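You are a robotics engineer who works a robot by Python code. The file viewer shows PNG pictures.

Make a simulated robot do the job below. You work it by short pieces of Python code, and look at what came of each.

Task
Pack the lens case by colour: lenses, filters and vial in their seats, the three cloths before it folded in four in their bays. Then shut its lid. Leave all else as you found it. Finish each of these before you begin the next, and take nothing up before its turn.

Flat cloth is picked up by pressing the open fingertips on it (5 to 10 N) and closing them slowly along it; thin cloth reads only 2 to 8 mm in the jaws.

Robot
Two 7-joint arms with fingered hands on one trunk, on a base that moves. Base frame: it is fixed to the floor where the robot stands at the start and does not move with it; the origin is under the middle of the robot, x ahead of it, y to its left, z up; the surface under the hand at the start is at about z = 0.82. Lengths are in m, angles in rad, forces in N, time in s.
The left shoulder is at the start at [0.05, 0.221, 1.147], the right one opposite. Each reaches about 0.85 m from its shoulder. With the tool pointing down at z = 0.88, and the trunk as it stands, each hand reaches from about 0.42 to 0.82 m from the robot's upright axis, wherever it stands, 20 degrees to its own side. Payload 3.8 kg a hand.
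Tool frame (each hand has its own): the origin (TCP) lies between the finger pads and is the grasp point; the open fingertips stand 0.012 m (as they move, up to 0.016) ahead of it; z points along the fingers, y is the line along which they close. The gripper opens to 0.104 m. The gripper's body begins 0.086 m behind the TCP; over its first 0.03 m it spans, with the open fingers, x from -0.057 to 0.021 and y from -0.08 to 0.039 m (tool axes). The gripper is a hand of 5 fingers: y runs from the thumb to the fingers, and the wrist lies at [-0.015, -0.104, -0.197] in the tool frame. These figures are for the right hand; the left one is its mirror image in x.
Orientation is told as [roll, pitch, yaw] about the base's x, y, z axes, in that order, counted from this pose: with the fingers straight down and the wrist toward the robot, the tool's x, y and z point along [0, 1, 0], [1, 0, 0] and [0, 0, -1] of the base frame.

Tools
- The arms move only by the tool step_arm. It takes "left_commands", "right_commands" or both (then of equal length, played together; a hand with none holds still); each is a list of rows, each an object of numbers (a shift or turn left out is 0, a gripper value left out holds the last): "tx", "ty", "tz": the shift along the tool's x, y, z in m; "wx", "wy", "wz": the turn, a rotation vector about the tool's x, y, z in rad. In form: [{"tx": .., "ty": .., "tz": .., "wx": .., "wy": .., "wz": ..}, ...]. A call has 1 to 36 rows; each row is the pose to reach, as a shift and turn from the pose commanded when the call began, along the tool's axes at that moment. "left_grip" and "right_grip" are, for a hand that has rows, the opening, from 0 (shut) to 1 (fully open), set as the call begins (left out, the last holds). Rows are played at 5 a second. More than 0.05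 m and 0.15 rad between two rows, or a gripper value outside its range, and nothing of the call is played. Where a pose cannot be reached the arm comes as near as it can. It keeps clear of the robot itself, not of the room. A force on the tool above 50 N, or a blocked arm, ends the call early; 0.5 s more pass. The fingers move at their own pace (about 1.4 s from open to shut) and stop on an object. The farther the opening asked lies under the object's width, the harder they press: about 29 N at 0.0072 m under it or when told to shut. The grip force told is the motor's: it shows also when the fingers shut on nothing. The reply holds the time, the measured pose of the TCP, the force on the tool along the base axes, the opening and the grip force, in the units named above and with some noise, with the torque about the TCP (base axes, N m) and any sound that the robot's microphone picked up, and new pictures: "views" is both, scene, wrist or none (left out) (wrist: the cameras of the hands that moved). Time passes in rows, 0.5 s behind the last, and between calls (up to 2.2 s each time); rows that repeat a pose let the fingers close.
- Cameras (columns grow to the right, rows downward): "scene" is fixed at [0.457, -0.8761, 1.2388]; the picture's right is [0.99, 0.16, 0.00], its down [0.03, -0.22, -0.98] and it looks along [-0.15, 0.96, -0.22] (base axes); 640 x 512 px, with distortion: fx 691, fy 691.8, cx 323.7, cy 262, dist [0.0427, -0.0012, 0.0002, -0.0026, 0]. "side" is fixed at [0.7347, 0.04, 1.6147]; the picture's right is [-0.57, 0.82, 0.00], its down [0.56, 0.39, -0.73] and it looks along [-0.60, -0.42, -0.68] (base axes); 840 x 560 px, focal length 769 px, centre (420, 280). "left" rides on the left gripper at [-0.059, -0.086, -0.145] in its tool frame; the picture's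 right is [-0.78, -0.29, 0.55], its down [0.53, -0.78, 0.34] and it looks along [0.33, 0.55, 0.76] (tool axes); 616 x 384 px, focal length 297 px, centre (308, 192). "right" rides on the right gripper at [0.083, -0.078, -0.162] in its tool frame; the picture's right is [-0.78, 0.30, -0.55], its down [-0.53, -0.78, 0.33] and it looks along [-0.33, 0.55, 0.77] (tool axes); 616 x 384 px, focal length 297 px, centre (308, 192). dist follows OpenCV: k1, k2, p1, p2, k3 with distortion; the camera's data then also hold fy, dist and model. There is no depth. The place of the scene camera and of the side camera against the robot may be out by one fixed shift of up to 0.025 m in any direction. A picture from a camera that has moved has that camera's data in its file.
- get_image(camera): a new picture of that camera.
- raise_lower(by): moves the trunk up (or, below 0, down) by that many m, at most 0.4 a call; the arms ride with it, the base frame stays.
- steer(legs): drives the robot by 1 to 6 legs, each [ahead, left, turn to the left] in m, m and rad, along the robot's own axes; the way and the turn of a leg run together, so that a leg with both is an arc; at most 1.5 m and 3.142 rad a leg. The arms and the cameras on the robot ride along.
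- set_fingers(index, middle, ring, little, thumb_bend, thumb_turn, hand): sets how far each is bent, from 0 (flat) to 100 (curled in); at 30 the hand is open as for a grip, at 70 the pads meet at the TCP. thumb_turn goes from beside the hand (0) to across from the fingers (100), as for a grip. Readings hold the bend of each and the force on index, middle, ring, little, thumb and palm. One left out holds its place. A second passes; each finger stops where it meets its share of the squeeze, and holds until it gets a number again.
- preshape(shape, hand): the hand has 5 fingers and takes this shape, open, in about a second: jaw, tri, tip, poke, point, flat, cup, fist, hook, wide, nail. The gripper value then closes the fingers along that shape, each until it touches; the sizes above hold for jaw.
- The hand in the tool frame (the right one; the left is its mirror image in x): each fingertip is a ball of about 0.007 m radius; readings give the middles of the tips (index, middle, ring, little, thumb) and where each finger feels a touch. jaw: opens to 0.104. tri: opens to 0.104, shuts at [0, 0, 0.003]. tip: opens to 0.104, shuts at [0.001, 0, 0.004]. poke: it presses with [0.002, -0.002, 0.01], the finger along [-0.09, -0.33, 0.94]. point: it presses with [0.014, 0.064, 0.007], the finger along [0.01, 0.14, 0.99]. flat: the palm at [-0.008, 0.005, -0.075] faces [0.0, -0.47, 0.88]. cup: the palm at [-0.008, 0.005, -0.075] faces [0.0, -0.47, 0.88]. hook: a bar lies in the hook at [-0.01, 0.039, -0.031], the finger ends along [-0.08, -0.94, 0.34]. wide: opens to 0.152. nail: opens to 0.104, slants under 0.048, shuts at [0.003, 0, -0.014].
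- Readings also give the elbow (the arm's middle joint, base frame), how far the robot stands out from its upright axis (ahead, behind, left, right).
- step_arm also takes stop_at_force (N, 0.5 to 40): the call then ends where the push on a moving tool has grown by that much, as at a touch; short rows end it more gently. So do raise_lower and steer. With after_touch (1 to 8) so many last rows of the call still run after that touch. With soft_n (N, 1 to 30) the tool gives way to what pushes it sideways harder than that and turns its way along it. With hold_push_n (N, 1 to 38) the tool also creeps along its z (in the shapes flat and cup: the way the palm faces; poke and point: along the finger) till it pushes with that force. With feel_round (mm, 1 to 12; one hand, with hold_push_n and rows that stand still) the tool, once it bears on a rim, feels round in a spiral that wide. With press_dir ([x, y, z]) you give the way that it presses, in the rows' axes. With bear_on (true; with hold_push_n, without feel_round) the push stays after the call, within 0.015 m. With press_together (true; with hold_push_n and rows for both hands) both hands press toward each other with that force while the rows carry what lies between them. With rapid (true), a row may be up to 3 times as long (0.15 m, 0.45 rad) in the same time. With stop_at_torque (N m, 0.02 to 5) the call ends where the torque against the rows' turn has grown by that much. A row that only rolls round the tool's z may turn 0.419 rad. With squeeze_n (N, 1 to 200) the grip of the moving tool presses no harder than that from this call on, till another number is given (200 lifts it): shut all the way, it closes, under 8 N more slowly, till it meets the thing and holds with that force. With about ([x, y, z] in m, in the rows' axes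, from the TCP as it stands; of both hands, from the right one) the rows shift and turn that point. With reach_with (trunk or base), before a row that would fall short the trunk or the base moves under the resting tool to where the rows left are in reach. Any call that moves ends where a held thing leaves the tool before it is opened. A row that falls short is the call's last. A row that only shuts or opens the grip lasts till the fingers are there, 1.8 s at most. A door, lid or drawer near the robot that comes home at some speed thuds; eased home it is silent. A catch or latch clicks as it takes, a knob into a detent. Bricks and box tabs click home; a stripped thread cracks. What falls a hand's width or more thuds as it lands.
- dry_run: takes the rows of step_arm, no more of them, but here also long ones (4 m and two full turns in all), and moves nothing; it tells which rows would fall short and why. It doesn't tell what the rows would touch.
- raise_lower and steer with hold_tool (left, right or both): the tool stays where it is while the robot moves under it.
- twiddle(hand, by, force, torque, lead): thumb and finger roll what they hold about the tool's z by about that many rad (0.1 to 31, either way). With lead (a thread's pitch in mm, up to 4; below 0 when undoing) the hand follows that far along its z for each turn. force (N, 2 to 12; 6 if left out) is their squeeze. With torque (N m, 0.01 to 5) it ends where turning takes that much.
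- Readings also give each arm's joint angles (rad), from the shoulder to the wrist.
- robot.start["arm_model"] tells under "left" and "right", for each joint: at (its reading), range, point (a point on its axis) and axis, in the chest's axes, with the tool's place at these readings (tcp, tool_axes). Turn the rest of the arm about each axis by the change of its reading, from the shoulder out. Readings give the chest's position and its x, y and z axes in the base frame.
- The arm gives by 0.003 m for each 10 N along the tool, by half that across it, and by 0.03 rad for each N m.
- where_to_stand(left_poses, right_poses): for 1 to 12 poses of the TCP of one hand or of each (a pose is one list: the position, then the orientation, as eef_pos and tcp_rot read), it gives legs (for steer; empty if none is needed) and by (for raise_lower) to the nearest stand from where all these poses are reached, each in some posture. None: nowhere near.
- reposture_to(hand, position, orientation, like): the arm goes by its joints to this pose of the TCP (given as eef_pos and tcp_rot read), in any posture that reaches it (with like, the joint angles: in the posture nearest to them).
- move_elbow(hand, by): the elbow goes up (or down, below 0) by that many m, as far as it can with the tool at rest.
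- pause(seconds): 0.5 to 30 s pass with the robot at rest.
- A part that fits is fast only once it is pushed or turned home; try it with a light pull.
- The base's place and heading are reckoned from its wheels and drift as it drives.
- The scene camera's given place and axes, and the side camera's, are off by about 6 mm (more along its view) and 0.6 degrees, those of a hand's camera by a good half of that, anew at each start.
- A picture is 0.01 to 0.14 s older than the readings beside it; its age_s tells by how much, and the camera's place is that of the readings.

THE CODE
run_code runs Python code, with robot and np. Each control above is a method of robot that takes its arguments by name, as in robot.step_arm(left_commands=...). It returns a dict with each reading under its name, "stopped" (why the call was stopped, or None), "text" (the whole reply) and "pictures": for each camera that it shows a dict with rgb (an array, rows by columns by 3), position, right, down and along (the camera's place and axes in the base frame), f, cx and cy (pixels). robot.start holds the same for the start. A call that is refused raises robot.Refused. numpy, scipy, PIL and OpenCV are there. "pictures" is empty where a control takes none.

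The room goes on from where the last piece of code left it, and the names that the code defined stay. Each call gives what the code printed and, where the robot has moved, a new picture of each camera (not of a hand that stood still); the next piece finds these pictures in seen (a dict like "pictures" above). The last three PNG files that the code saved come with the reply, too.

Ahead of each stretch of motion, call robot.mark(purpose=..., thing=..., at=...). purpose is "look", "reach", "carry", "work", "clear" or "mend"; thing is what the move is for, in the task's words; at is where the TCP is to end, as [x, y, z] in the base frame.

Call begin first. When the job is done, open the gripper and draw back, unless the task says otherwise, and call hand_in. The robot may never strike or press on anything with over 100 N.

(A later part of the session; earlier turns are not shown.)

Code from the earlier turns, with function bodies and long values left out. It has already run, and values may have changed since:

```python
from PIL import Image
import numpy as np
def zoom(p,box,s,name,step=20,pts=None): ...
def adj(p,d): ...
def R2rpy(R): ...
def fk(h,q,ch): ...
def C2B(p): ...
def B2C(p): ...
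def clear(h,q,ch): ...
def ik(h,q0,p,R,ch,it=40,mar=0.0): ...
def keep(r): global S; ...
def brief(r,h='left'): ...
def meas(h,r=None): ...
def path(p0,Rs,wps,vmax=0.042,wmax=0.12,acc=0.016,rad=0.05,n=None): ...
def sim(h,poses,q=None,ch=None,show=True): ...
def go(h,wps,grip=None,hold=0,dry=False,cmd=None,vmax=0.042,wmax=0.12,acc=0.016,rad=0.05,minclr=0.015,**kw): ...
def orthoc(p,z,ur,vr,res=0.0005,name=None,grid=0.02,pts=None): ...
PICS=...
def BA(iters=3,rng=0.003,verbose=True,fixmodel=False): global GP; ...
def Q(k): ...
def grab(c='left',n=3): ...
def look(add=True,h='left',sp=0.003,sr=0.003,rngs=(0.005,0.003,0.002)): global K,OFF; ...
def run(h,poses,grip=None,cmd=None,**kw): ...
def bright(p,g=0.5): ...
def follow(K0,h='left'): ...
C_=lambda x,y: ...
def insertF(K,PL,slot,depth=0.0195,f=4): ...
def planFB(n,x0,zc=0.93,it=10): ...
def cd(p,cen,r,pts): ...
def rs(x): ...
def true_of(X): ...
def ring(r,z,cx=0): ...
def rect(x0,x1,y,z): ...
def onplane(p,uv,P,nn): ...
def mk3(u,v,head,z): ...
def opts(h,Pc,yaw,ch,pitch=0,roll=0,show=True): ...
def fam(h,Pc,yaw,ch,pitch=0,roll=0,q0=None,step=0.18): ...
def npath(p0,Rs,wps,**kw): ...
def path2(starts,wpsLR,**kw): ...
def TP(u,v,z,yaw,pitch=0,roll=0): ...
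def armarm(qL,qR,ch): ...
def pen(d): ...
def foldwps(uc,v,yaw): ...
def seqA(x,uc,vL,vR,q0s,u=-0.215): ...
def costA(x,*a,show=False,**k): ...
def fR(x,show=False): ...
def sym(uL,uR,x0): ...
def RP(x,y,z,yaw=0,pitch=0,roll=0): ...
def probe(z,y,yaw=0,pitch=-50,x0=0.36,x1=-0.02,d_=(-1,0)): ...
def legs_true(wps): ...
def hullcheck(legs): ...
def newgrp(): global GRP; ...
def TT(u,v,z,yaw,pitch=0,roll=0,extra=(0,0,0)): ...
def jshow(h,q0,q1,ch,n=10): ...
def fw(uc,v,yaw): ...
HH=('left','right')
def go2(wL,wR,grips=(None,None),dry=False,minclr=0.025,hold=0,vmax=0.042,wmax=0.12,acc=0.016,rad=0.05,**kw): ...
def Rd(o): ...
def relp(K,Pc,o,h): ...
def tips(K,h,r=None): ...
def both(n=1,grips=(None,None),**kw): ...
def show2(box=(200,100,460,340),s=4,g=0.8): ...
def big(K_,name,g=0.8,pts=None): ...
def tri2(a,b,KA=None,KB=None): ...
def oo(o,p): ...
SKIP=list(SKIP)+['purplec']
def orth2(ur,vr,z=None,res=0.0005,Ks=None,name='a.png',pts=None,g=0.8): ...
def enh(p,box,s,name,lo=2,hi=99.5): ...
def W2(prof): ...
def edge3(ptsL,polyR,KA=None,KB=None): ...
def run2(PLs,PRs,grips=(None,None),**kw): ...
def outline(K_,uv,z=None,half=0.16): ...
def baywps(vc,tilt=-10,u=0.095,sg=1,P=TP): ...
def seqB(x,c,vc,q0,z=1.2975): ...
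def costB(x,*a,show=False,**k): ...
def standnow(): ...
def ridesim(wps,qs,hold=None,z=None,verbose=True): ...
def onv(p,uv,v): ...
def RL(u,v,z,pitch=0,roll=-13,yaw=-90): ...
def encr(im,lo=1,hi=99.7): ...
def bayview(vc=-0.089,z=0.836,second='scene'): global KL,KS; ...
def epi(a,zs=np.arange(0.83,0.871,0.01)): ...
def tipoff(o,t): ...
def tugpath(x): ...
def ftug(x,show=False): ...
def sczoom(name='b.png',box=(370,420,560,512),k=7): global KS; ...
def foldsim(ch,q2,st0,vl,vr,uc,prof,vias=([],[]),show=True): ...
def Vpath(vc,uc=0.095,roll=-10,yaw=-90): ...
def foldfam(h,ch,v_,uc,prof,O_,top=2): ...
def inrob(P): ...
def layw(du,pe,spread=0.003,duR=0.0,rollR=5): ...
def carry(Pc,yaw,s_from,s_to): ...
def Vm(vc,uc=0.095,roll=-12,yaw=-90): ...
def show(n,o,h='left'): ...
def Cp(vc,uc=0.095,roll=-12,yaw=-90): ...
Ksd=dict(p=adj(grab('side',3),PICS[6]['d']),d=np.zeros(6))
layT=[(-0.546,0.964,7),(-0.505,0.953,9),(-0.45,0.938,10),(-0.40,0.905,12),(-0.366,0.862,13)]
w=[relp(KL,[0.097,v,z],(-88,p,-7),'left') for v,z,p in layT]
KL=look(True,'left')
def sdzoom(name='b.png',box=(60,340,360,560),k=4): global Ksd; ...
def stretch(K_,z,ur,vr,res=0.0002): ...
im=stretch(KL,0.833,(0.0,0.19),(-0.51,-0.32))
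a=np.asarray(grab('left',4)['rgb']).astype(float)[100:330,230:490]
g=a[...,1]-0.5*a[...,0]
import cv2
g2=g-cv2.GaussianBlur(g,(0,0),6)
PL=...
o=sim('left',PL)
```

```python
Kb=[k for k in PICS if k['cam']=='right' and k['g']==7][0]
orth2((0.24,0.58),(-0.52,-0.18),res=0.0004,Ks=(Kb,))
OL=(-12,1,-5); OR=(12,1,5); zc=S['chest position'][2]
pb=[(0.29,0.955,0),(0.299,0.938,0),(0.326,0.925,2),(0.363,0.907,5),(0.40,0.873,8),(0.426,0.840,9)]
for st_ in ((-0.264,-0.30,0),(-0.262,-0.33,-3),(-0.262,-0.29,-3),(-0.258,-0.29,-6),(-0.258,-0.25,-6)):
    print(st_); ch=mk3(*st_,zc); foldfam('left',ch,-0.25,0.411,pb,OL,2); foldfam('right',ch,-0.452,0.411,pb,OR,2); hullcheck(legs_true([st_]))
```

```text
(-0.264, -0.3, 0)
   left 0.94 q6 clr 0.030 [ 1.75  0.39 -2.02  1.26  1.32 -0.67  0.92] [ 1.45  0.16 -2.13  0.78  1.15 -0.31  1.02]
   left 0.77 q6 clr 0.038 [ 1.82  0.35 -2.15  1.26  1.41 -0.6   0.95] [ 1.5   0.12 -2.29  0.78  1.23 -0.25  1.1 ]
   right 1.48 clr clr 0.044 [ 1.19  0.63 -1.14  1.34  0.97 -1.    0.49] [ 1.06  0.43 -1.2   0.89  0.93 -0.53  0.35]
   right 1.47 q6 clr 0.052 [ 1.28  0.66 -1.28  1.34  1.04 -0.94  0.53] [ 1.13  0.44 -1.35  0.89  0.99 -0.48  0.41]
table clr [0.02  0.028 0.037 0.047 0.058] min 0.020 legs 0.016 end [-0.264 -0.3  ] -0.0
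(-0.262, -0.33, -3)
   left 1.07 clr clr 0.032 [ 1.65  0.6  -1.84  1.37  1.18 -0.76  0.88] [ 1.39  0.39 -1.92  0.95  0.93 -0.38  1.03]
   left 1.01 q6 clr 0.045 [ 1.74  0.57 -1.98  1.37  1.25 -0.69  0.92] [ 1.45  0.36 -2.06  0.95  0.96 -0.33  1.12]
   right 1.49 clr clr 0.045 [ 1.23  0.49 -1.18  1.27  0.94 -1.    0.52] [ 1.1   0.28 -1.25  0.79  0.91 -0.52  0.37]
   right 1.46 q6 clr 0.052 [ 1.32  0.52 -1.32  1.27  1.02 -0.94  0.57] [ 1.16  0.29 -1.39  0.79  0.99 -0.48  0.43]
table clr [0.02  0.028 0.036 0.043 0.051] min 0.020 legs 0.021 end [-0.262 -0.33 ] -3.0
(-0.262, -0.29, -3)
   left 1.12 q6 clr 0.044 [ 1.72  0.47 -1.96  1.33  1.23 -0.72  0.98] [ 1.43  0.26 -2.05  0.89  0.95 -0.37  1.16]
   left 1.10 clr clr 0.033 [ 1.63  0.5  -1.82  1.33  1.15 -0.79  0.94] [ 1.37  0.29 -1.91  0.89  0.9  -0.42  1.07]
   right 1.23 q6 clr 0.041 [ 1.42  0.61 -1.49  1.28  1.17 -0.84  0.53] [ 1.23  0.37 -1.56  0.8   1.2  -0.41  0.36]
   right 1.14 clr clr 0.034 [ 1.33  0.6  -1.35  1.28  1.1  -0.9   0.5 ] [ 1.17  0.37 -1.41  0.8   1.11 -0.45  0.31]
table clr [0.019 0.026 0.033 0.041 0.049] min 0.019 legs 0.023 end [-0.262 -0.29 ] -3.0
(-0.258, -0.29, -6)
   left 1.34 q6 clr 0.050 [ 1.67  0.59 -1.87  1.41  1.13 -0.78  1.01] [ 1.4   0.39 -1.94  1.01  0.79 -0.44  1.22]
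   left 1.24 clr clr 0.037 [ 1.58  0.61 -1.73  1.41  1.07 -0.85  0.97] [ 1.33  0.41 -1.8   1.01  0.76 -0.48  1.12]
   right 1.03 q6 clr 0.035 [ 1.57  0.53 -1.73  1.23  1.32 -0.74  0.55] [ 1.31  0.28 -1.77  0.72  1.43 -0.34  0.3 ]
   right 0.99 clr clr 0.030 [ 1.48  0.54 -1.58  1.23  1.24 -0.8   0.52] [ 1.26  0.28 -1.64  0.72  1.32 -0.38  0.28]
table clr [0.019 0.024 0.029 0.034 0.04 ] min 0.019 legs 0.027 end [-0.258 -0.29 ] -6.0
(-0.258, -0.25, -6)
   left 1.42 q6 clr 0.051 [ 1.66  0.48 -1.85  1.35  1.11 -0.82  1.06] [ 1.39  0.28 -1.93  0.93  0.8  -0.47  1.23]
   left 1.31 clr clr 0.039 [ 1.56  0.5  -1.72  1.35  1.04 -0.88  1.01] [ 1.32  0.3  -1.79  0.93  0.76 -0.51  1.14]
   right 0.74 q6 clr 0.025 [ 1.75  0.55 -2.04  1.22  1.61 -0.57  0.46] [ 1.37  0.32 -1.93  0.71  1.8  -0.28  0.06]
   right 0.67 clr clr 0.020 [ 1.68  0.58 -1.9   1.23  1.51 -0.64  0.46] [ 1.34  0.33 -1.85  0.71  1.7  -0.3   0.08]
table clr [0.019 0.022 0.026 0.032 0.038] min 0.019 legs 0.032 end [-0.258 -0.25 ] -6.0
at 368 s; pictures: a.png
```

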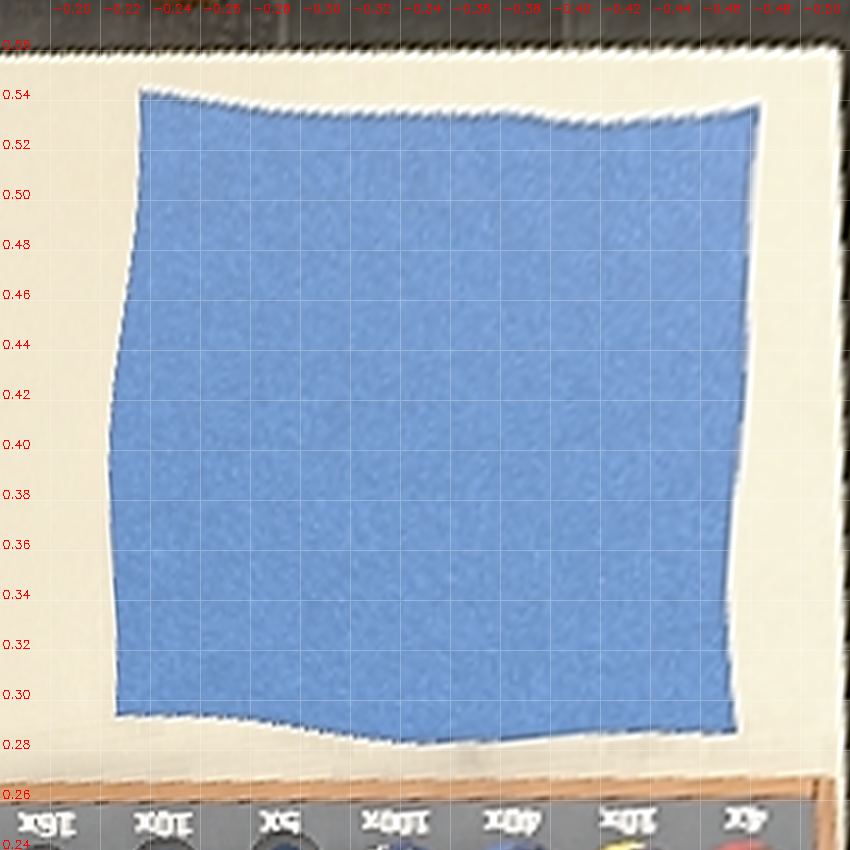

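```python
stD=(-0.258,-0.305,-5); hullcheck(legs_true([stD]))
qs,chD=ridesim([stD],{h:np.array(S[h+'_joint angles']) for h in HH})
OL=(-13,1,-5); OR=(9,1,6)
qb,e=ik('left',[1.68,0.56,-1.88,1.4,1.15,-0.77,1.0],*TP(0.385,-0.25,0.965,*OL),chD); print(qb.round(2),e)
for s in np.linspace(0,1,9):
    q=qs['left']+(qb-qs['left'])*s; f=fk('left',q,chD); print(round(s,2),B2C(f[0]).round(2),B2C(f[2][3]).round(2),'clr %.3f %d'%clear('left',q,chD),'aa %.3f'%armarm(q,qs['right'],chD))
qq={'left':qb,'right':qs['right']}; s0={h:fk(h,qq[h],chD)[:2] for h in HH}
res=foldsim(chD,qq,s0,-0.25,-0.452,0.414,pb)
```

```text
table clr [0.019 0.025 0.03  0.036 0.042] min 0.019 legs 0.023 end [-0.258 -0.305] -5.0
{'left': (np.float64(0.066), 2, np.float64(0.08)), 'right': (np.float64(0.141), 0, np.float64(1.0))} {'left': ([0.18, -0.24, 0.96], [-0.04, 0.13, 1.17], [1.06, 1.02, -1.22, 1.98, 1.45, -0.93, -0.06]), 'right': ([0.27, -0.54, 1.19], [-0.09, -0.75, 1.36], [2.24, 0.89, -1.92, 1.78, 1.5, -1.19, 0.85])}
[ 1.67  0.58 -1.89  1.38  1.17 -0.74  0.94] 6.134005515946794e-06
0.0 [ 0.18 -0.24  0.96] [-0.04  0.13  1.17] clr 0.072 18 aa 0.297
0.12 [ 0.2  -0.25  0.95] [-0.02  0.12  1.17] clr 0.074 12 aa 0.282
0.25 [ 0.22 -0.25  0.94] [-0.01  0.11  1.17] clr 0.066 12 aa 0.267
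0.38 [ 0.24 -0.26  0.94] [0.01 0.1  1.18] clr 0.062 12 aa 0.255
0.5 [ 0.27 -0.26  0.94] [0.02 0.08 1.19] clr 0.062 12 aa 0.246
0.62 [ 0.29 -0.26  0.94] [0.03 0.07 1.2 ] clr 0.067 12 aa 0.240
0.75 [ 0.32 -0.26  0.94] [0.05 0.06 1.22] clr 0.076 12 aa 0.231
0.88 [ 0.35 -0.26  0.95] [0.05 0.04 1.23] clr 0.088 12 aa 0.222
1.0 [ 0.38 -0.25  0.97] [0.06 0.03 1.25] clr 0.103 12 aa 0.211
left 6 {'clr': 1.08, 'q6': 1.1, 'lim': 2.58, 'elb': 2.6, 'dq': 2.41, 'err': 1.49} [ 1.4   0.36 -1.92  0.93  1.2  -0.5   0.81] [ 0.07 -0.03  1.18]
left 19 {'clr': 1.03, 'q6': 0.89, 'lim': 2.47, 'elb': 2.82, 'dq': 2.68, 'err': 1.49} [ 1.4   0.4  -1.95  1.    0.85 -0.4   1.14] [ 0.07 -0.02  1.18]
right 12 {'clr': 1.25, 'q6': 1.01, 'lim': 2.26, 'elb': 1.77, 'dq': 1.75, 'err': 1.49} [ 1.37  0.22 -1.91  0.68  1.58 -0.46  0.36] [ 0.03 -0.59  1.17]
right 19 {'clr': 1.6, 'q6': 0.56, 'lim': 1.88, 'elb': 2.08, 'dq': 2.17, 'err': 1.49} [ 1.43  0.25 -2.08  0.78  1.4  -0.25  0.68] [ 0.03 -0.6   1.18]
armarm 0.0250242572671953 0.03391243505299653
at 368 s; pictures: none, as the robot has not moved
```

```python
lg=legs_true([stD])
robot.mark(purpose='reach',thing='blue cloth',at=[float(x) for x in C2B([0.417,-0.25,0.835])])
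r=keep(robot.steer(legs=[[float(a) for a in l] for l in lg])); print(r['stopped']); newgrp(); brief(r,'left'); brief(r,'right')
KL=look(True,'left',sp=0.006,sr=0.005,rngs=(0.008,0.004,0.002))
KR=look(True,'right',sp=0.006,sr=0.005,rngs=(0.008,0.004,0.002)); BA(1,0.002,False); stD=standnow(); print(stD); chD=mk3(*stD,zc)
for h,like,Pc,O_ in (('left',[1.68,0.56,-1.88,1.4,1.15,-0.77,1.0],[0.385,-0.25,0.965],OL),('right',[1.48,0.54,-1.58,1.23,1.24,-0.8,0.52],[0.38,-0.455,0.965],OR)):
    qa=np.array(S[h+'_joint angles']); qq[h],e=ik(h,like,*TP(*Pc,*O_),chD); print(h,qq[h].round(2),e,'clr',[round(clear(h,qa+(qq[h]-qa)*s,chD)[0],3) for s in np.linspace(0,1,6)])
s0={h:fk(h,qq[h],chD)[:2] for h in HH}; res=foldsim(chD,qq,s0,-0.25,-0.452,0.414,pb); print(armarm(qq['left'],qq['right'],chD))
```

```text
None
t 369.9 stop None | uvz [ 0.1792 -0.2275  0.9654] rot [-0.145, -0.002, -1.141] F [0.2, -1.0, -0.3] w 0.028 g 0.0
   q [1.065, 1.025, -1.215, 1.984, 1.449, -0.927, -0.065] elbow [-0.052  0.137  1.169] lid clr 0.070(18) chest [0.0993, -0.3344, 1.2544]
t 369.9 stop None | uvz [ 0.2766 -0.5242  1.2014] rot [-0.002, 0.0, -0.124] F [0.1, -0.2, -0.1] w 0.0304 g 0.0
   q [2.239, 0.894, -1.916, 1.782, 1.497, -1.194, 0.853] elbow [-0.079 -0.75   1.364] lid clr 0.137(0) chest [0.0993, -0.3344, 1.2544]
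pnp n 134 med res 0.08 px d [ -2.4  -4.2   5.9   0.3   6.6 -13. ] sd [0.5 0.5 0.5 1.6 1.3 0.9]
true tcp [ 0.177  -0.2341  0.9654] true-told [-2.2 -6.6  0. ] tool z in case [-0.1267 -0.0707 -0.9894]
pnp n 138 med res 0.11 px d [ -6.8 -10.1  -5.   11.3  -7.9 -30.9] sd [1.2 1.3 0.9 2.5 2.4 0.8]
true tcp [ 0.2647 -0.535   1.2003] true-told [-11.8 -10.9  -1.1] tool z in case [ 0.0017  0.0074 -1.    ]
[-0.25872362 -0.30468387 -4.35821654]
left [ 1.67  0.56 -1.88  1.36  1.18 -0.74  0.93] 6.5991475195328525e-06 clr [np.float64(0.07), np.float64(0.071), np.float64(0.062), np.float64(0.064), np.float64(0.078), np.float64(0.101)]
right [ 1.48  0.57 -1.6   1.28  1.17 -0.81  0.66] 2.8781405851824257e-06 clr [np.float64(0.14), np.float64(0.14), np.float64(0.14), np.float64(0.14), np.float64(0.14), np.float64(0.135)]
left 6 {'clr': 1.01, 'q6': 1.1, 'lim': 2.6, 'elb': 2.51, 'dq': 2.37, 'err': 1.49} [ 1.4   0.34 -1.91  0.9   1.22 -0.5   0.78] [ 0.07 -0.04  1.17]
left 19 {'clr': 0.98, 'q6': 0.88, 'lim': 2.46, 'elb': 2.74, 'dq': 2.63, 'err': 1.49} [ 1.4   0.38 -1.95  0.98  0.87 -0.39  1.12] [ 0.06 -0.03  1.17]
right 6 {'clr': 1.02, 'q6': 1.23, 'lim': 2.65, 'elb': 1.84, 'dq': 1.99, 'err': 1.49} [ 1.26  0.26 -1.59  0.7   1.3  -0.55  0.35] [ 0.02 -0.59  1.14]
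right 19 {'clr': 1.33, 'q6': 0.87, 'lim': 2.84, 'elb': 2.14, 'dq': 2.21, 'err': 1.49} [ 1.27  0.32 -1.67  0.8   1.13 -0.39  0.57] [ 0.01 -0.61  1.15]
armarm 0.025025164131169505 0.033912610272497326
0.027601162875392087
at 370 s; pictures: scene, right, left, side
```

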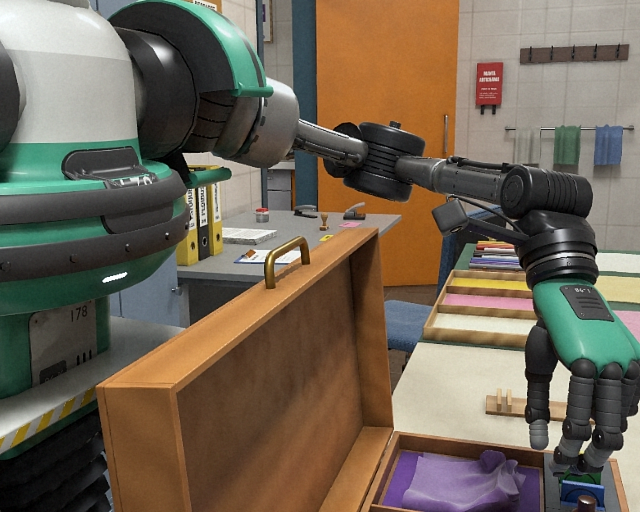

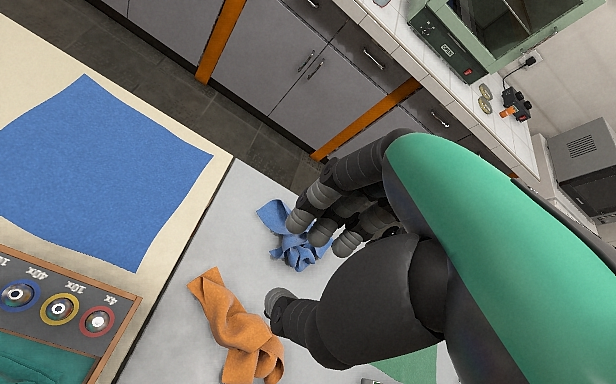

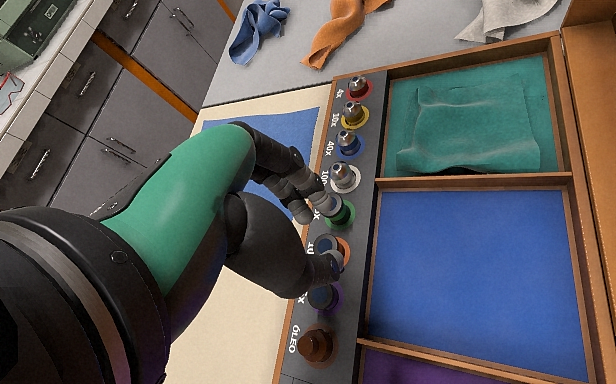

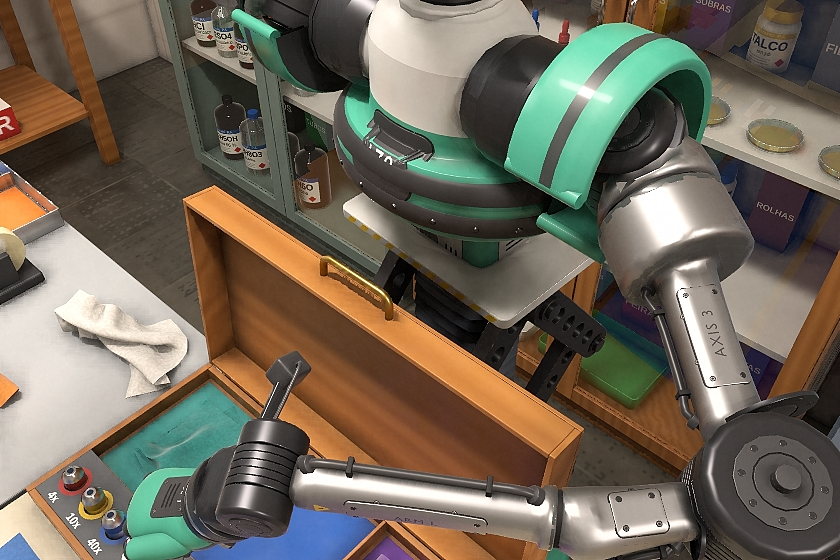

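```python
for h,K_,Pc,O_ in (('left',KL,[0.385,-0.25,0.965],OL),('right',KR,[0.38,-0.455,0.965],OR)):
    pt,Rt=relp(K_,Pc,O_,h)
    robot.mark(purpose='reach',thing='blue cloth',at=[float(x) for x in relp(K_,[Pc[0]+0.031,Pc[1],0.835],O_,h)[0]])
    r=keep(robot.reposture_to(hand=h,position=[float(x) for x in pt],orientation=[float(x) for x in R2rpy(Rt)],like=[float(x) for x in qq[h]])); brief(r,h)
KL=look(True,'left',sp=0.003,sr=0.003); KR=look(True,'right',sp=0.003,sr=0.003)
orth2((0.26,0.58),(-0.52,-0.18),res=0.0004)
```

```text
t 371.6 stop None | uvz [ 0.3878 -0.2382  0.9661] rot [-0.087, -0.017, -0.328] F [-0.2, -0.5, 0.2] w 0.028 g 0.1
   q [1.595, 0.564, -1.81, 1.34, 1.159, -0.773, 0.894] elbow [0.05  0.028 1.239] lid clr 0.088(12) chest [0.0994, -0.3337, 1.254]
t 373.6 stop None | uvz [ 0.3899 -0.4435  0.9649] rot [0.092, -0.012, 0.054] F [0.0, 0.2, 0.3] w 0.0304 g 0.0
   q [1.424, 0.539, -1.541, 1.234, 1.152, -0.838, 0.621] elbow [ 0.015 -0.669  1.202] lid clr 0.129(2) chest [0.0993, -0.3336, 1.2544]
pnp n 65 med res 0.06 px d [ -7.2  -7.9   6.3   0.6 -10.2  -9.6] sd [0.8 0.7 0.8 1.8 2.7 1.4]
true tcp [ 0.3845 -0.2469  0.9678] true-told [-3.1 -8.8  1.9] tool z in case [ 0.0076 -0.0809 -0.9967]
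pnp n 60 med res 0.06 px d [ -3.5 -12.9  -4.4   6.5  -4.1 -35.3] sd [0.7 1.  0.5 2.6 2.2 1.6]
true tcp [ 0.3819 -0.4594  0.9647] true-told [ -8.  -15.8  -0.2] tool z in case [-0.0029  0.0952 -0.9955]
at 374 s; pictures: scene, right, left, side, a.png
```

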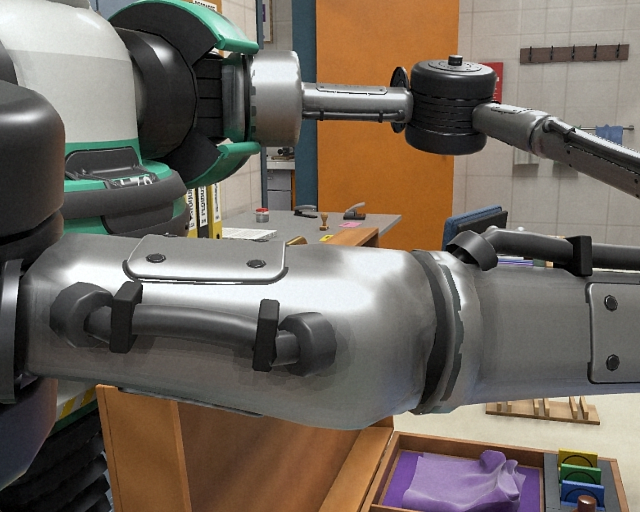

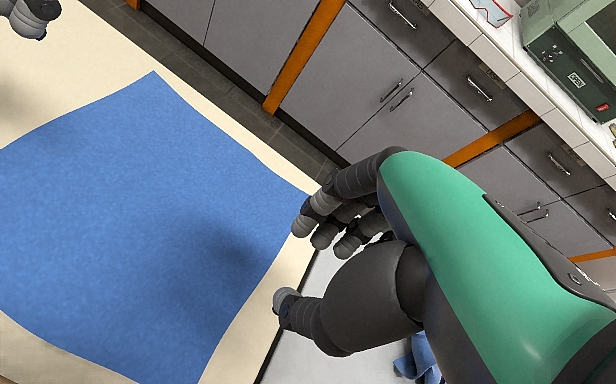

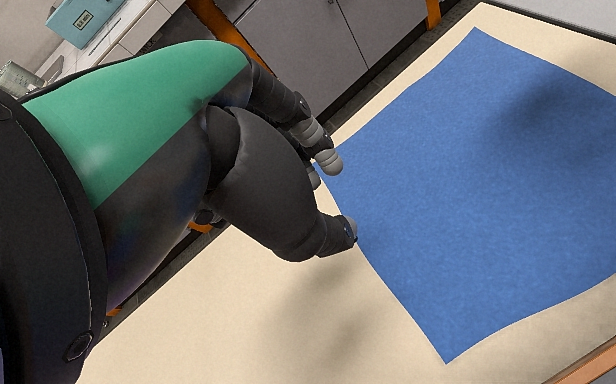

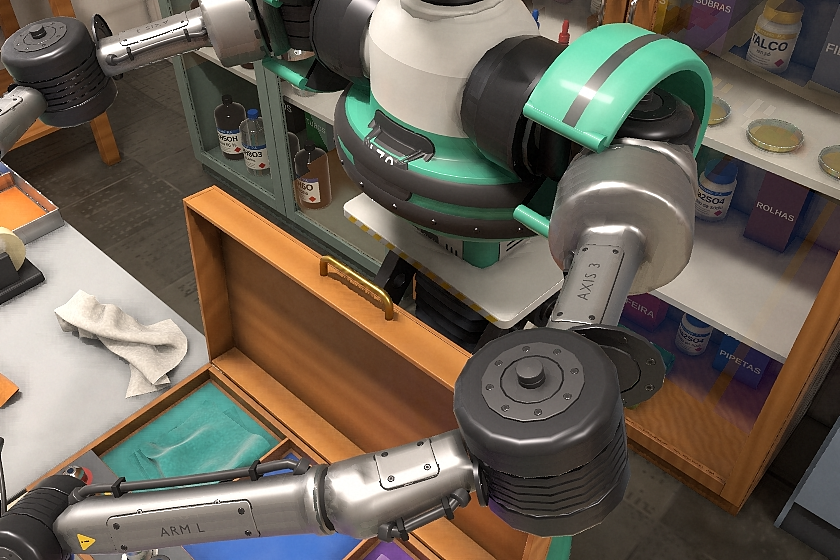

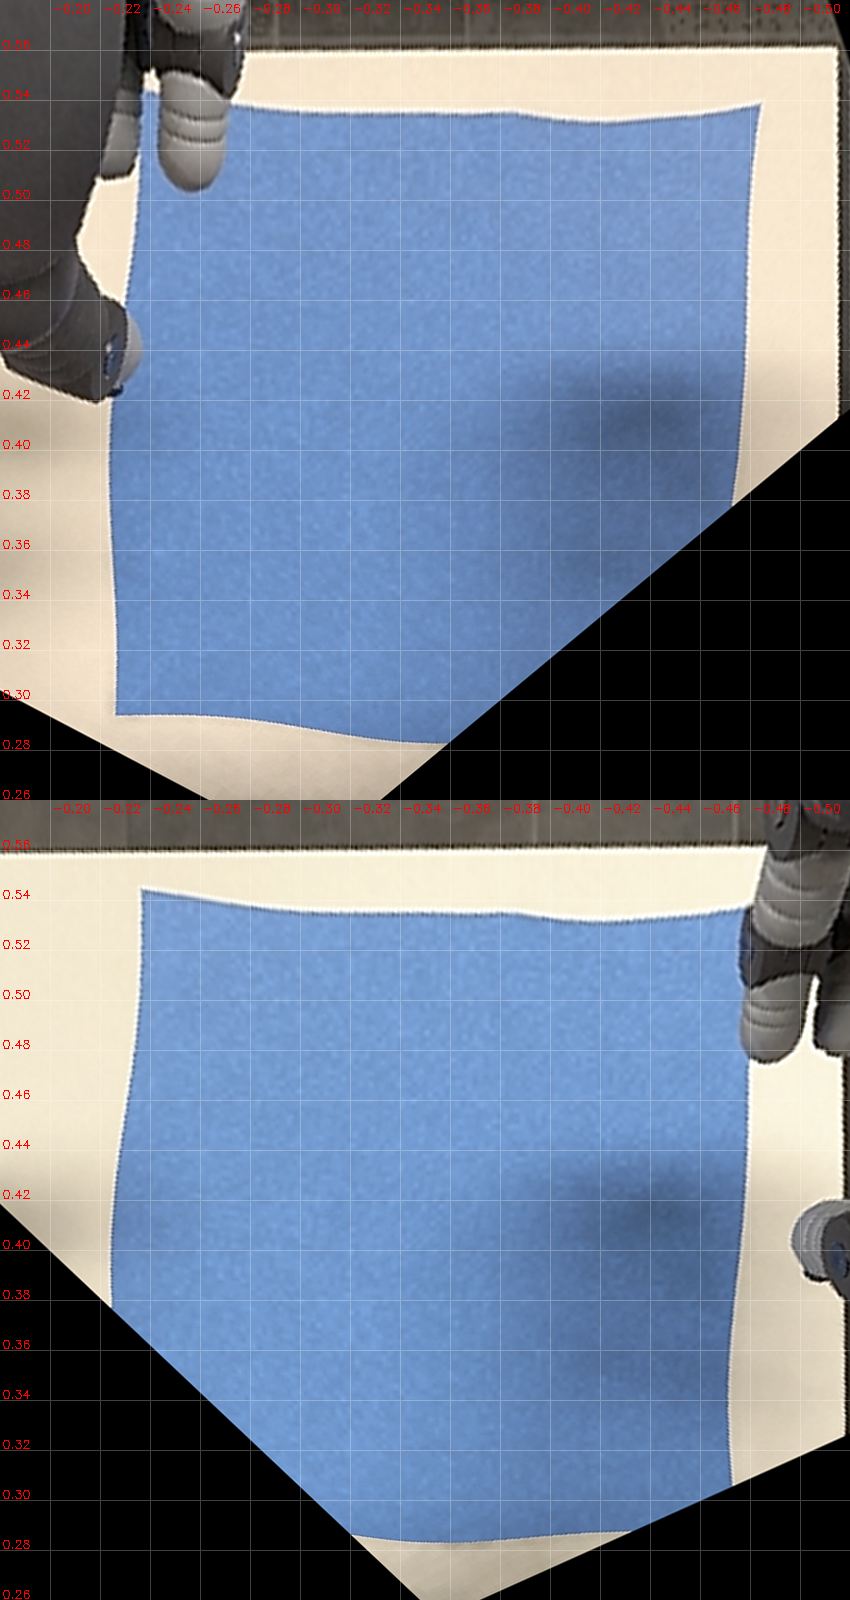

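```python
for K_ in [k for k in PICS[-14:] if k['cam']=='left']:
    pm,Rm=meas('left',K_['S']); p=K_['p']; print((Rm.T@(np.array(p['position'])-pm)).round(3),(Rm.T@np.array(p['along'])).round(2),(Rm.T@np.array(p['right'])).round(2),np.round(K_['S']['left_joint angles'][4:],2))
print(tips(KL,'left').round(4)); big(KL,'a.png',pts=tips(KL,'left'))
```

```text
[-0.056 -0.105 -0.156] [0.34 0.57 0.75] [-0.78 -0.28  0.56] [ 1.92 -0.91 -1.11]
[-0.073 -0.089 -0.159] [0.33 0.56 0.76] [-0.78 -0.29  0.56] [ 0.81 -1.18  0.36]
[-0.073 -0.087 -0.159] [0.33 0.56 0.76] [-0.78 -0.29  0.55] [ 1.88 -1.08 -0.47]
[-0.074 -0.087 -0.16 ] [0.33 0.56 0.76] [-0.78 -0.29  0.55] [ 1.89 -1.08 -0.47]
[-0.067 -0.076 -0.143] [0.33 0.55 0.76] [-0.78 -0.3   0.55] [ 1.22 -0.93  0.14]
[-0.078 -0.082 -0.161] [0.33 0.56 0.76] [-0.78 -0.3   0.55] [ 1.25 -0.43 -0.15]
[-0.073 -0.087 -0.16 ] [0.33 0.56 0.76] [-0.78 -0.3   0.55] [ 1.45 -0.93 -0.06]
[-0.048 -0.087 -0.132] [0.33 0.55 0.77] [-0.78 -0.29  0.55] [ 1.15 -0.77  0.9 ]
[[ 0.4024 -0.2605  0.9656]
 [ 0.4052 -0.2427  0.9636]
 [ 0.3825 -0.2166  1.0206]
 [ 0.3843 -0.2053  1.0265]
 [ 0.3644 -0.2428  0.9649]]
at 374 s; pictures: a.png
```

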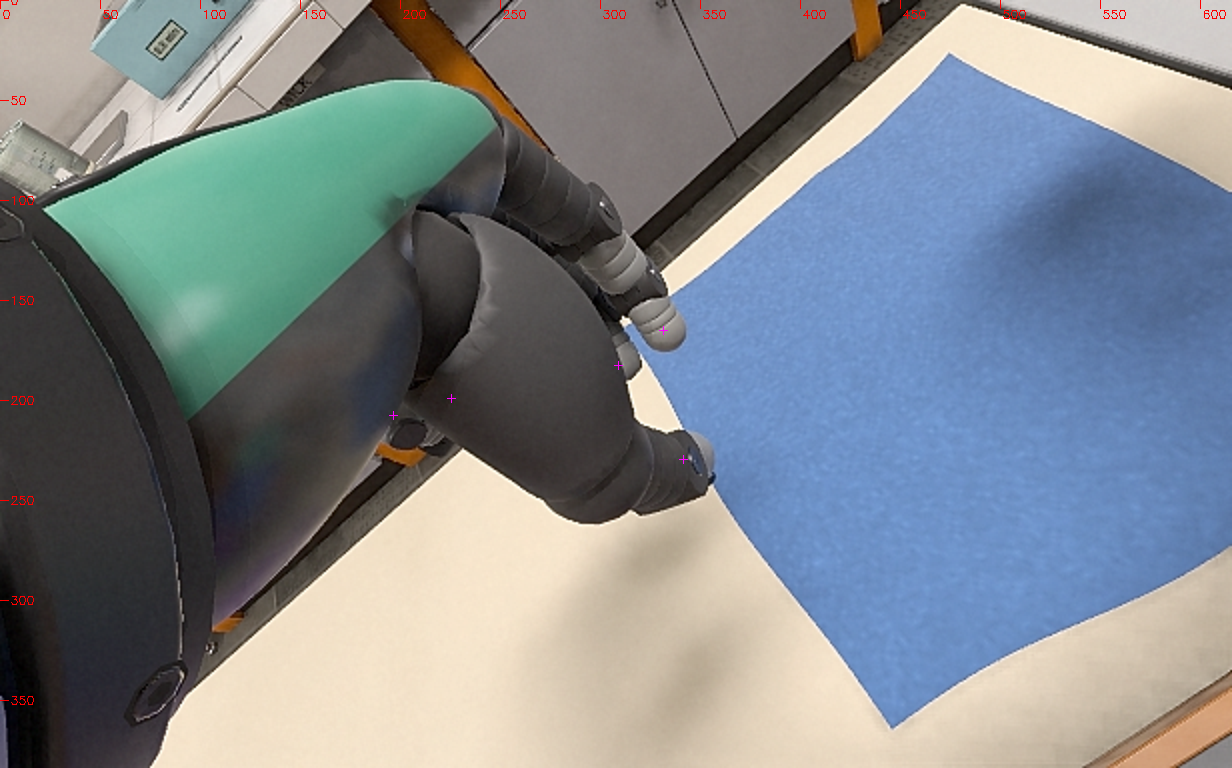

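```python
OL=(-11,1,-5); OR=(8,1,6)
wL=[relp(KL,[0.4165,-0.250,0.875],OL,'left'),relp(KL,[0.4165,-0.250,0.837],OL,'left')]; wR=[relp(KR,[0.411,-0.453,0.875],OR,'right'),relp(KR,[0.411,-0.453,0.8355],OR,'right')]
o=go2(wL,wR,dry=True,vmax=0.035,acc=0.012)
r=go2(wL,wR,grips=(0.38,0.38),vmax=0.035,acc=0.012,minclr=0.02)
robot.mark(purpose='work',thing='blue cloth',at=[float(x) for x in S['left_eef_pos']])
r=both(4,hold_push_n=7)
r=both(7,grips=(0,0),hold_push_n=7,squeeze_n=7)
KL=follow(KL); KR=follow(KR,'right'); print(B2C(KL['tool'][0]).round(4),B2C(KR['tool'][0]).round(4))
```

```text
left {'clr': 0.75, 'q6': 1.18, 'lim': 2.83, 'elb': 2.3, 'dq': 2.46, 'err': 1.5} rows 7 [ 1.34  0.31 -1.83  0.84  1.2  -0.53  0.76]
right {'clr': 0.94, 'q6': 1.27, 'lim': 2.61, 'elb': 1.82, 'dq': 2.32, 'err': 1.49} rows 7 [ 1.22  0.25 -1.54  0.7   1.24 -0.57  0.38]
arm-arm 0.014 ['every row is in reach']
t 375.6 stop None | uvz [ 0.4186 -0.242   0.8351] rot [-0.096, -0.007, -0.297] F [-0.2, -0.8, 0.3] w 0.0392 g 0.0
   q [1.33, 0.305, -1.813, 0.836, 1.199, -0.543, 0.745] elbow [ 0.058 -0.043  1.165] lid clr 0.033(12) chest [0.099, -0.3336, 1.2548]
t 375.6 stop None | uvz [ 0.4191 -0.4364  0.8356] rot [0.105, -0.016, 0.037] F [0.0, -0.2, 0.1] w 0.0371 g 0.0
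   q [1.211, 0.246, -1.508, 0.689, 1.213, -0.583, 0.368] elbow [ 0.025 -0.587  1.14 ] lid clr 0.039(11) chest [0.099, -0.3336, 1.2548]
t 376.9 stop None | uvz [ 0.4181 -0.2431  0.8272] rot [-0.096, -0.01, -0.297] F [0.2, -0.3, 5.8] w 0.0399 g 0.0
   q [1.309, 0.284, -1.808, 0.796, 1.203, -0.527, 0.73] elbow [ 0.057 -0.049  1.159] lid clr 0.028(12) chest [0.0976, -0.3334, 1.2548]
   tips [[-0.0091, 0.0265, 0.0049], [0.0091, 0.0274, 0.0041], [0.025, -0.0073, -0.0551], [0.0359, -0.0079, -0.0619], [0.0003, -0.0272, 0.0022]] ff [0.0, 0.3, 0.0, 0.1, 0.1, 0.0]
t 376.9 stop None | uvz [ 0.4193 -0.4359  0.8306] rot [0.103, -0.019, 0.037] F [0.0, -0.6, 5.0] w 0.0399 g 0.1
   q [1.201, 0.222, -1.497, 0.642, 1.229, -0.571, 0.333] elbow [ 0.025 -0.58   1.137] lid clr 0.032(11) chest [0.0976, -0.3334, 1.2548]
   tips [[0.0052, 0.0269, 0.0041], [-0.0106, 0.0261, 0.0034], [-0.0281, 0.0262, 0.0006], [-0.0419, 0.029, -0.0122], [0.0, -0.0283, 0.0025]] ff [0.0, 0.1, 0.1, 0.1, 0.0, 0.1]
t 378.8 stop None | uvz [ 0.4182 -0.2439  0.8277] rot [-0.098, -0.01, -0.297] F [1.7, -1.3, 5.9] w 0.0032 g 0.0
   q [1.309, 0.281, -1.806, 0.792, 1.204, -0.527, 0.726] elbow [ 0.057 -0.051  1.159] lid clr 0.027(12) chest [0.0974, -0.3334, 1.2547]
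   tips [[-0.0091, 0.0056, 0.0035], [0.0076, 0.0073, 0.0038], [0.025, -0.0073, -0.0551], [0.0359, -0.0079, -0.0619], [-0.0006, -0.0131, 0.003]] ff [0.0, 4.0, 0.0, 0.0, 0.0, 0.0]
t 378.8 stop None | uvz [ 0.4188 -0.4344  0.8306] rot [0.105, -0.021, 0.037] F [-0.3, -0.3, 7.9] w 0.0024 g 0.1
   q [1.201, 0.225, -1.499, 0.653, 1.218, -0.569, 0.346] elbow [ 0.025 -0.581  1.137] lid clr 0.033(11) chest [0.0974, -0.3334, 1.2547]
   tips [[0.0054, 0.0049, 0.0047], [-0.011, 0.0065, 0.003], [-0.0288, 0.0011, 0.0011], [-0.0437, 0.0036, -0.0124], [-0.0003, -0.0141, 0.0021]] ff [0.0, 0.0, 0.0, 0.0, 0.0, 0.0]
[ 0.4164 -0.2526  0.8299] [ 0.4115 -0.4503  0.8305]
at 379 s; pictures: scene, right, left, side
```

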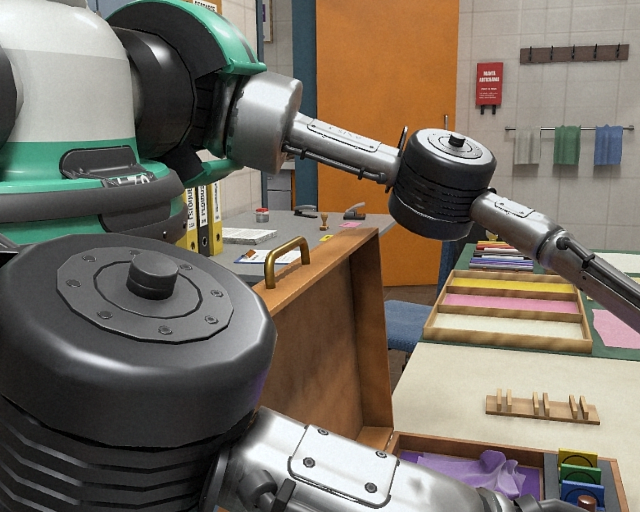

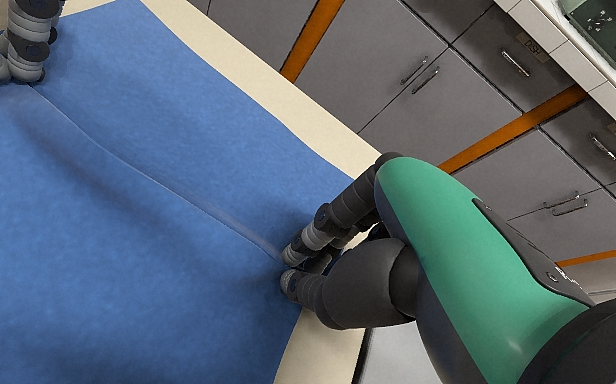

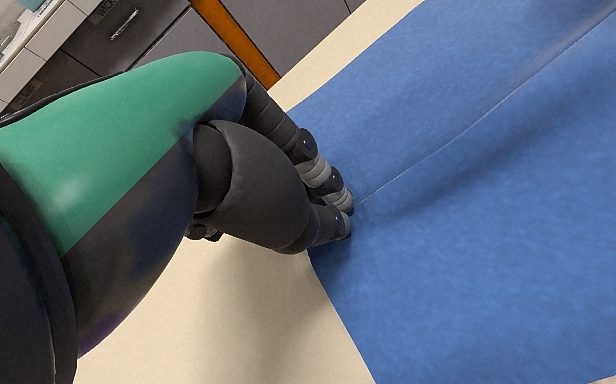

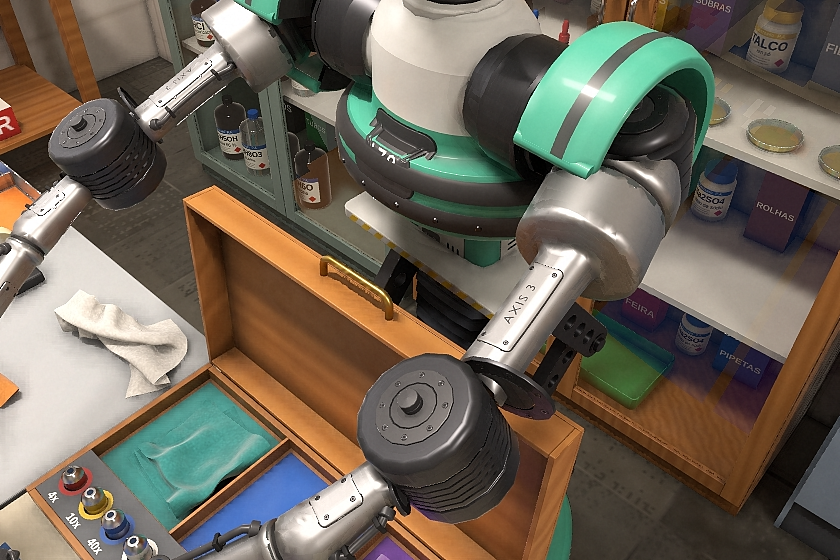

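```python
vL,vR=-0.254,-0.4495
OL=(-10,1,-5); OR=(10,1,6)
wL=[relp(KL,[0.415,-0.2535,0.86],(-11,1,-5),'left'),relp(KL,[0.385,vL,0.93],OL,'left'),relp(KL,[0.302,vL,0.958],OL,'left')]
wR=[relp(KR,[0.411,-0.4495,0.86],(8,1,6),'right'),relp(KR,[0.383,vR,0.93],OR,'right'),relp(KR,[0.302,vR,0.958],OR,'right')]
o=go2(wL,wR,dry=True,vmax=0.025,acc=0.008,rad=0.04)
robot.mark(purpose='work',thing='blue cloth',at=[float(x) for x in wL[-1][0]])
r=go2(wL,wR,grips=(0,0),vmax=0.025,acc=0.008,rad=0.04,minclr=0.02,squeeze_n=20)
SKIP.append('bluec') if isinstance(SKIP,list) else SKIP.add('bluec')
```

```text
left {'clr': 0.64, 'q6': 1.18, 'lim': 2.79, 'elb': 2.22, 'dq': 2.43, 'err': 1.49} rows 11 [ 1.59  0.71 -1.83  1.72  0.91 -0.9   1.24]
right {'clr': 0.77, 'q6': 1.27, 'lim': 2.54, 'elb': 1.72, 'dq': 2.23, 'err': 1.49} rows 11 [ 1.36  0.75 -1.53  1.65  0.97 -0.89  0.85]
arm-arm 0.009 ['every row is in reach']
t 383.0 stop None | uvz [ 0.3056 -0.2482  0.9538] rot [-0.101, -0.012, -0.279] F [0.3, -0.7, 0.0] w 0.0 g 20.4
   q [1.578, 0.709, -1.822, 1.724, 0.897, -0.897, 1.248] elbow [0.03  0.066 1.237] lid clr 0.090(12) chest [0.0989, -0.3336, 1.2552]
t 383.0 stop None | uvz [ 0.3114 -0.437   0.9582] rot [0.106, -0.019, 0.071] F [0.0, 0.0, 0.2] w 0.0 g 20.3
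   q [1.344, 0.747, -1.508, 1.646, 0.96, -0.897, 0.846] elbow [-0.023 -0.72   1.192] lid clr 0.138(0) chest [0.0989, -0.3336, 1.2552]
at 383 s; pictures: scene, right, left, side
```

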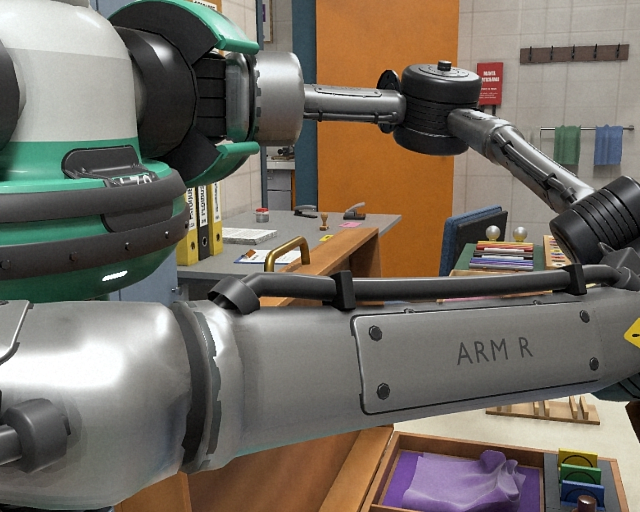

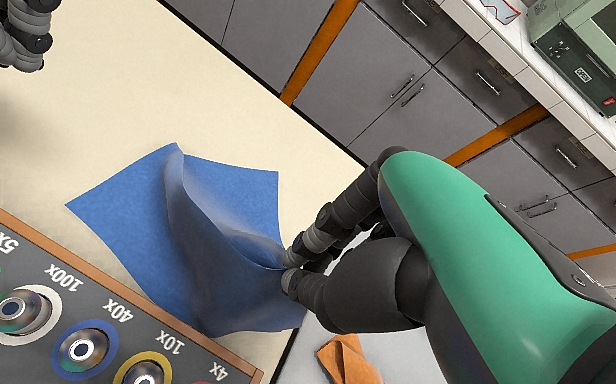

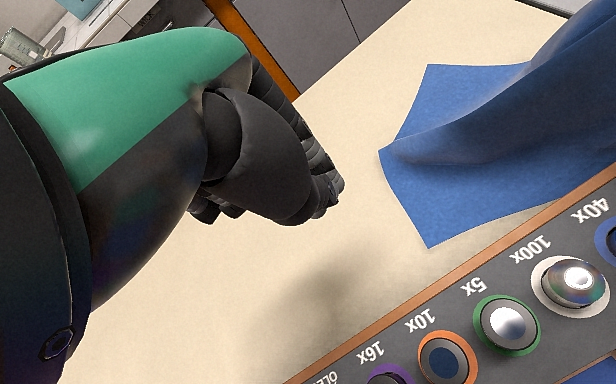

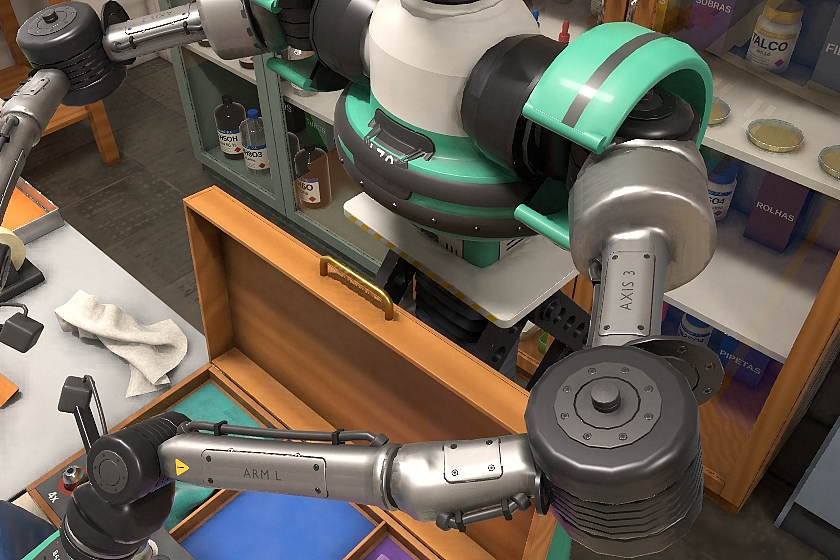

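```python
KL=look(True,'left'); KR=look(True,'right')
orth2((0.24,0.50),(-0.54,-0.22),res=0.0003)
zoom(bright(Q(KL),0.7),(340,0,616,276),4,'b.png',20); zoom(bright(Q(KR),0.7),(50,120,330,360),4,'c.png',20)
print(S['left_fingertips'])
```

```text
pnp n 55 med res 0.13 px d [-5.  -5.8  6.3 -0.9 -4.8 -8.6] sd [1.  0.8 0.4 3.2 4.1 1. ]
true tcp [ 0.3036 -0.255   0.9551] true-told [-2.  -6.7  1.3] tool z in case [-0.0025 -0.0958 -0.9954]
pnp n 40 med res 0.08 px d [ -2.8 -10.4  -4.1   2.9  -4.7 -37.3] sd [0.8 1.  0.7 3.6 3.1 1.5]
true tcp [ 0.304  -0.4511  0.9585] true-told [ -7.4 -14.2   0.3] tool z in case [ 0.0014  0.1065 -0.9943]
[[-0.0036, 0.0079, 0.0047], [0.0114, -0.0012, 0.0003], [0.025, -0.0051, -0.0648], [0.0361, -0.0054, -0.0699], [0.003, 0.0027, 0.0001]]
at 384 s; pictures: a.png, b.png, c.png
```

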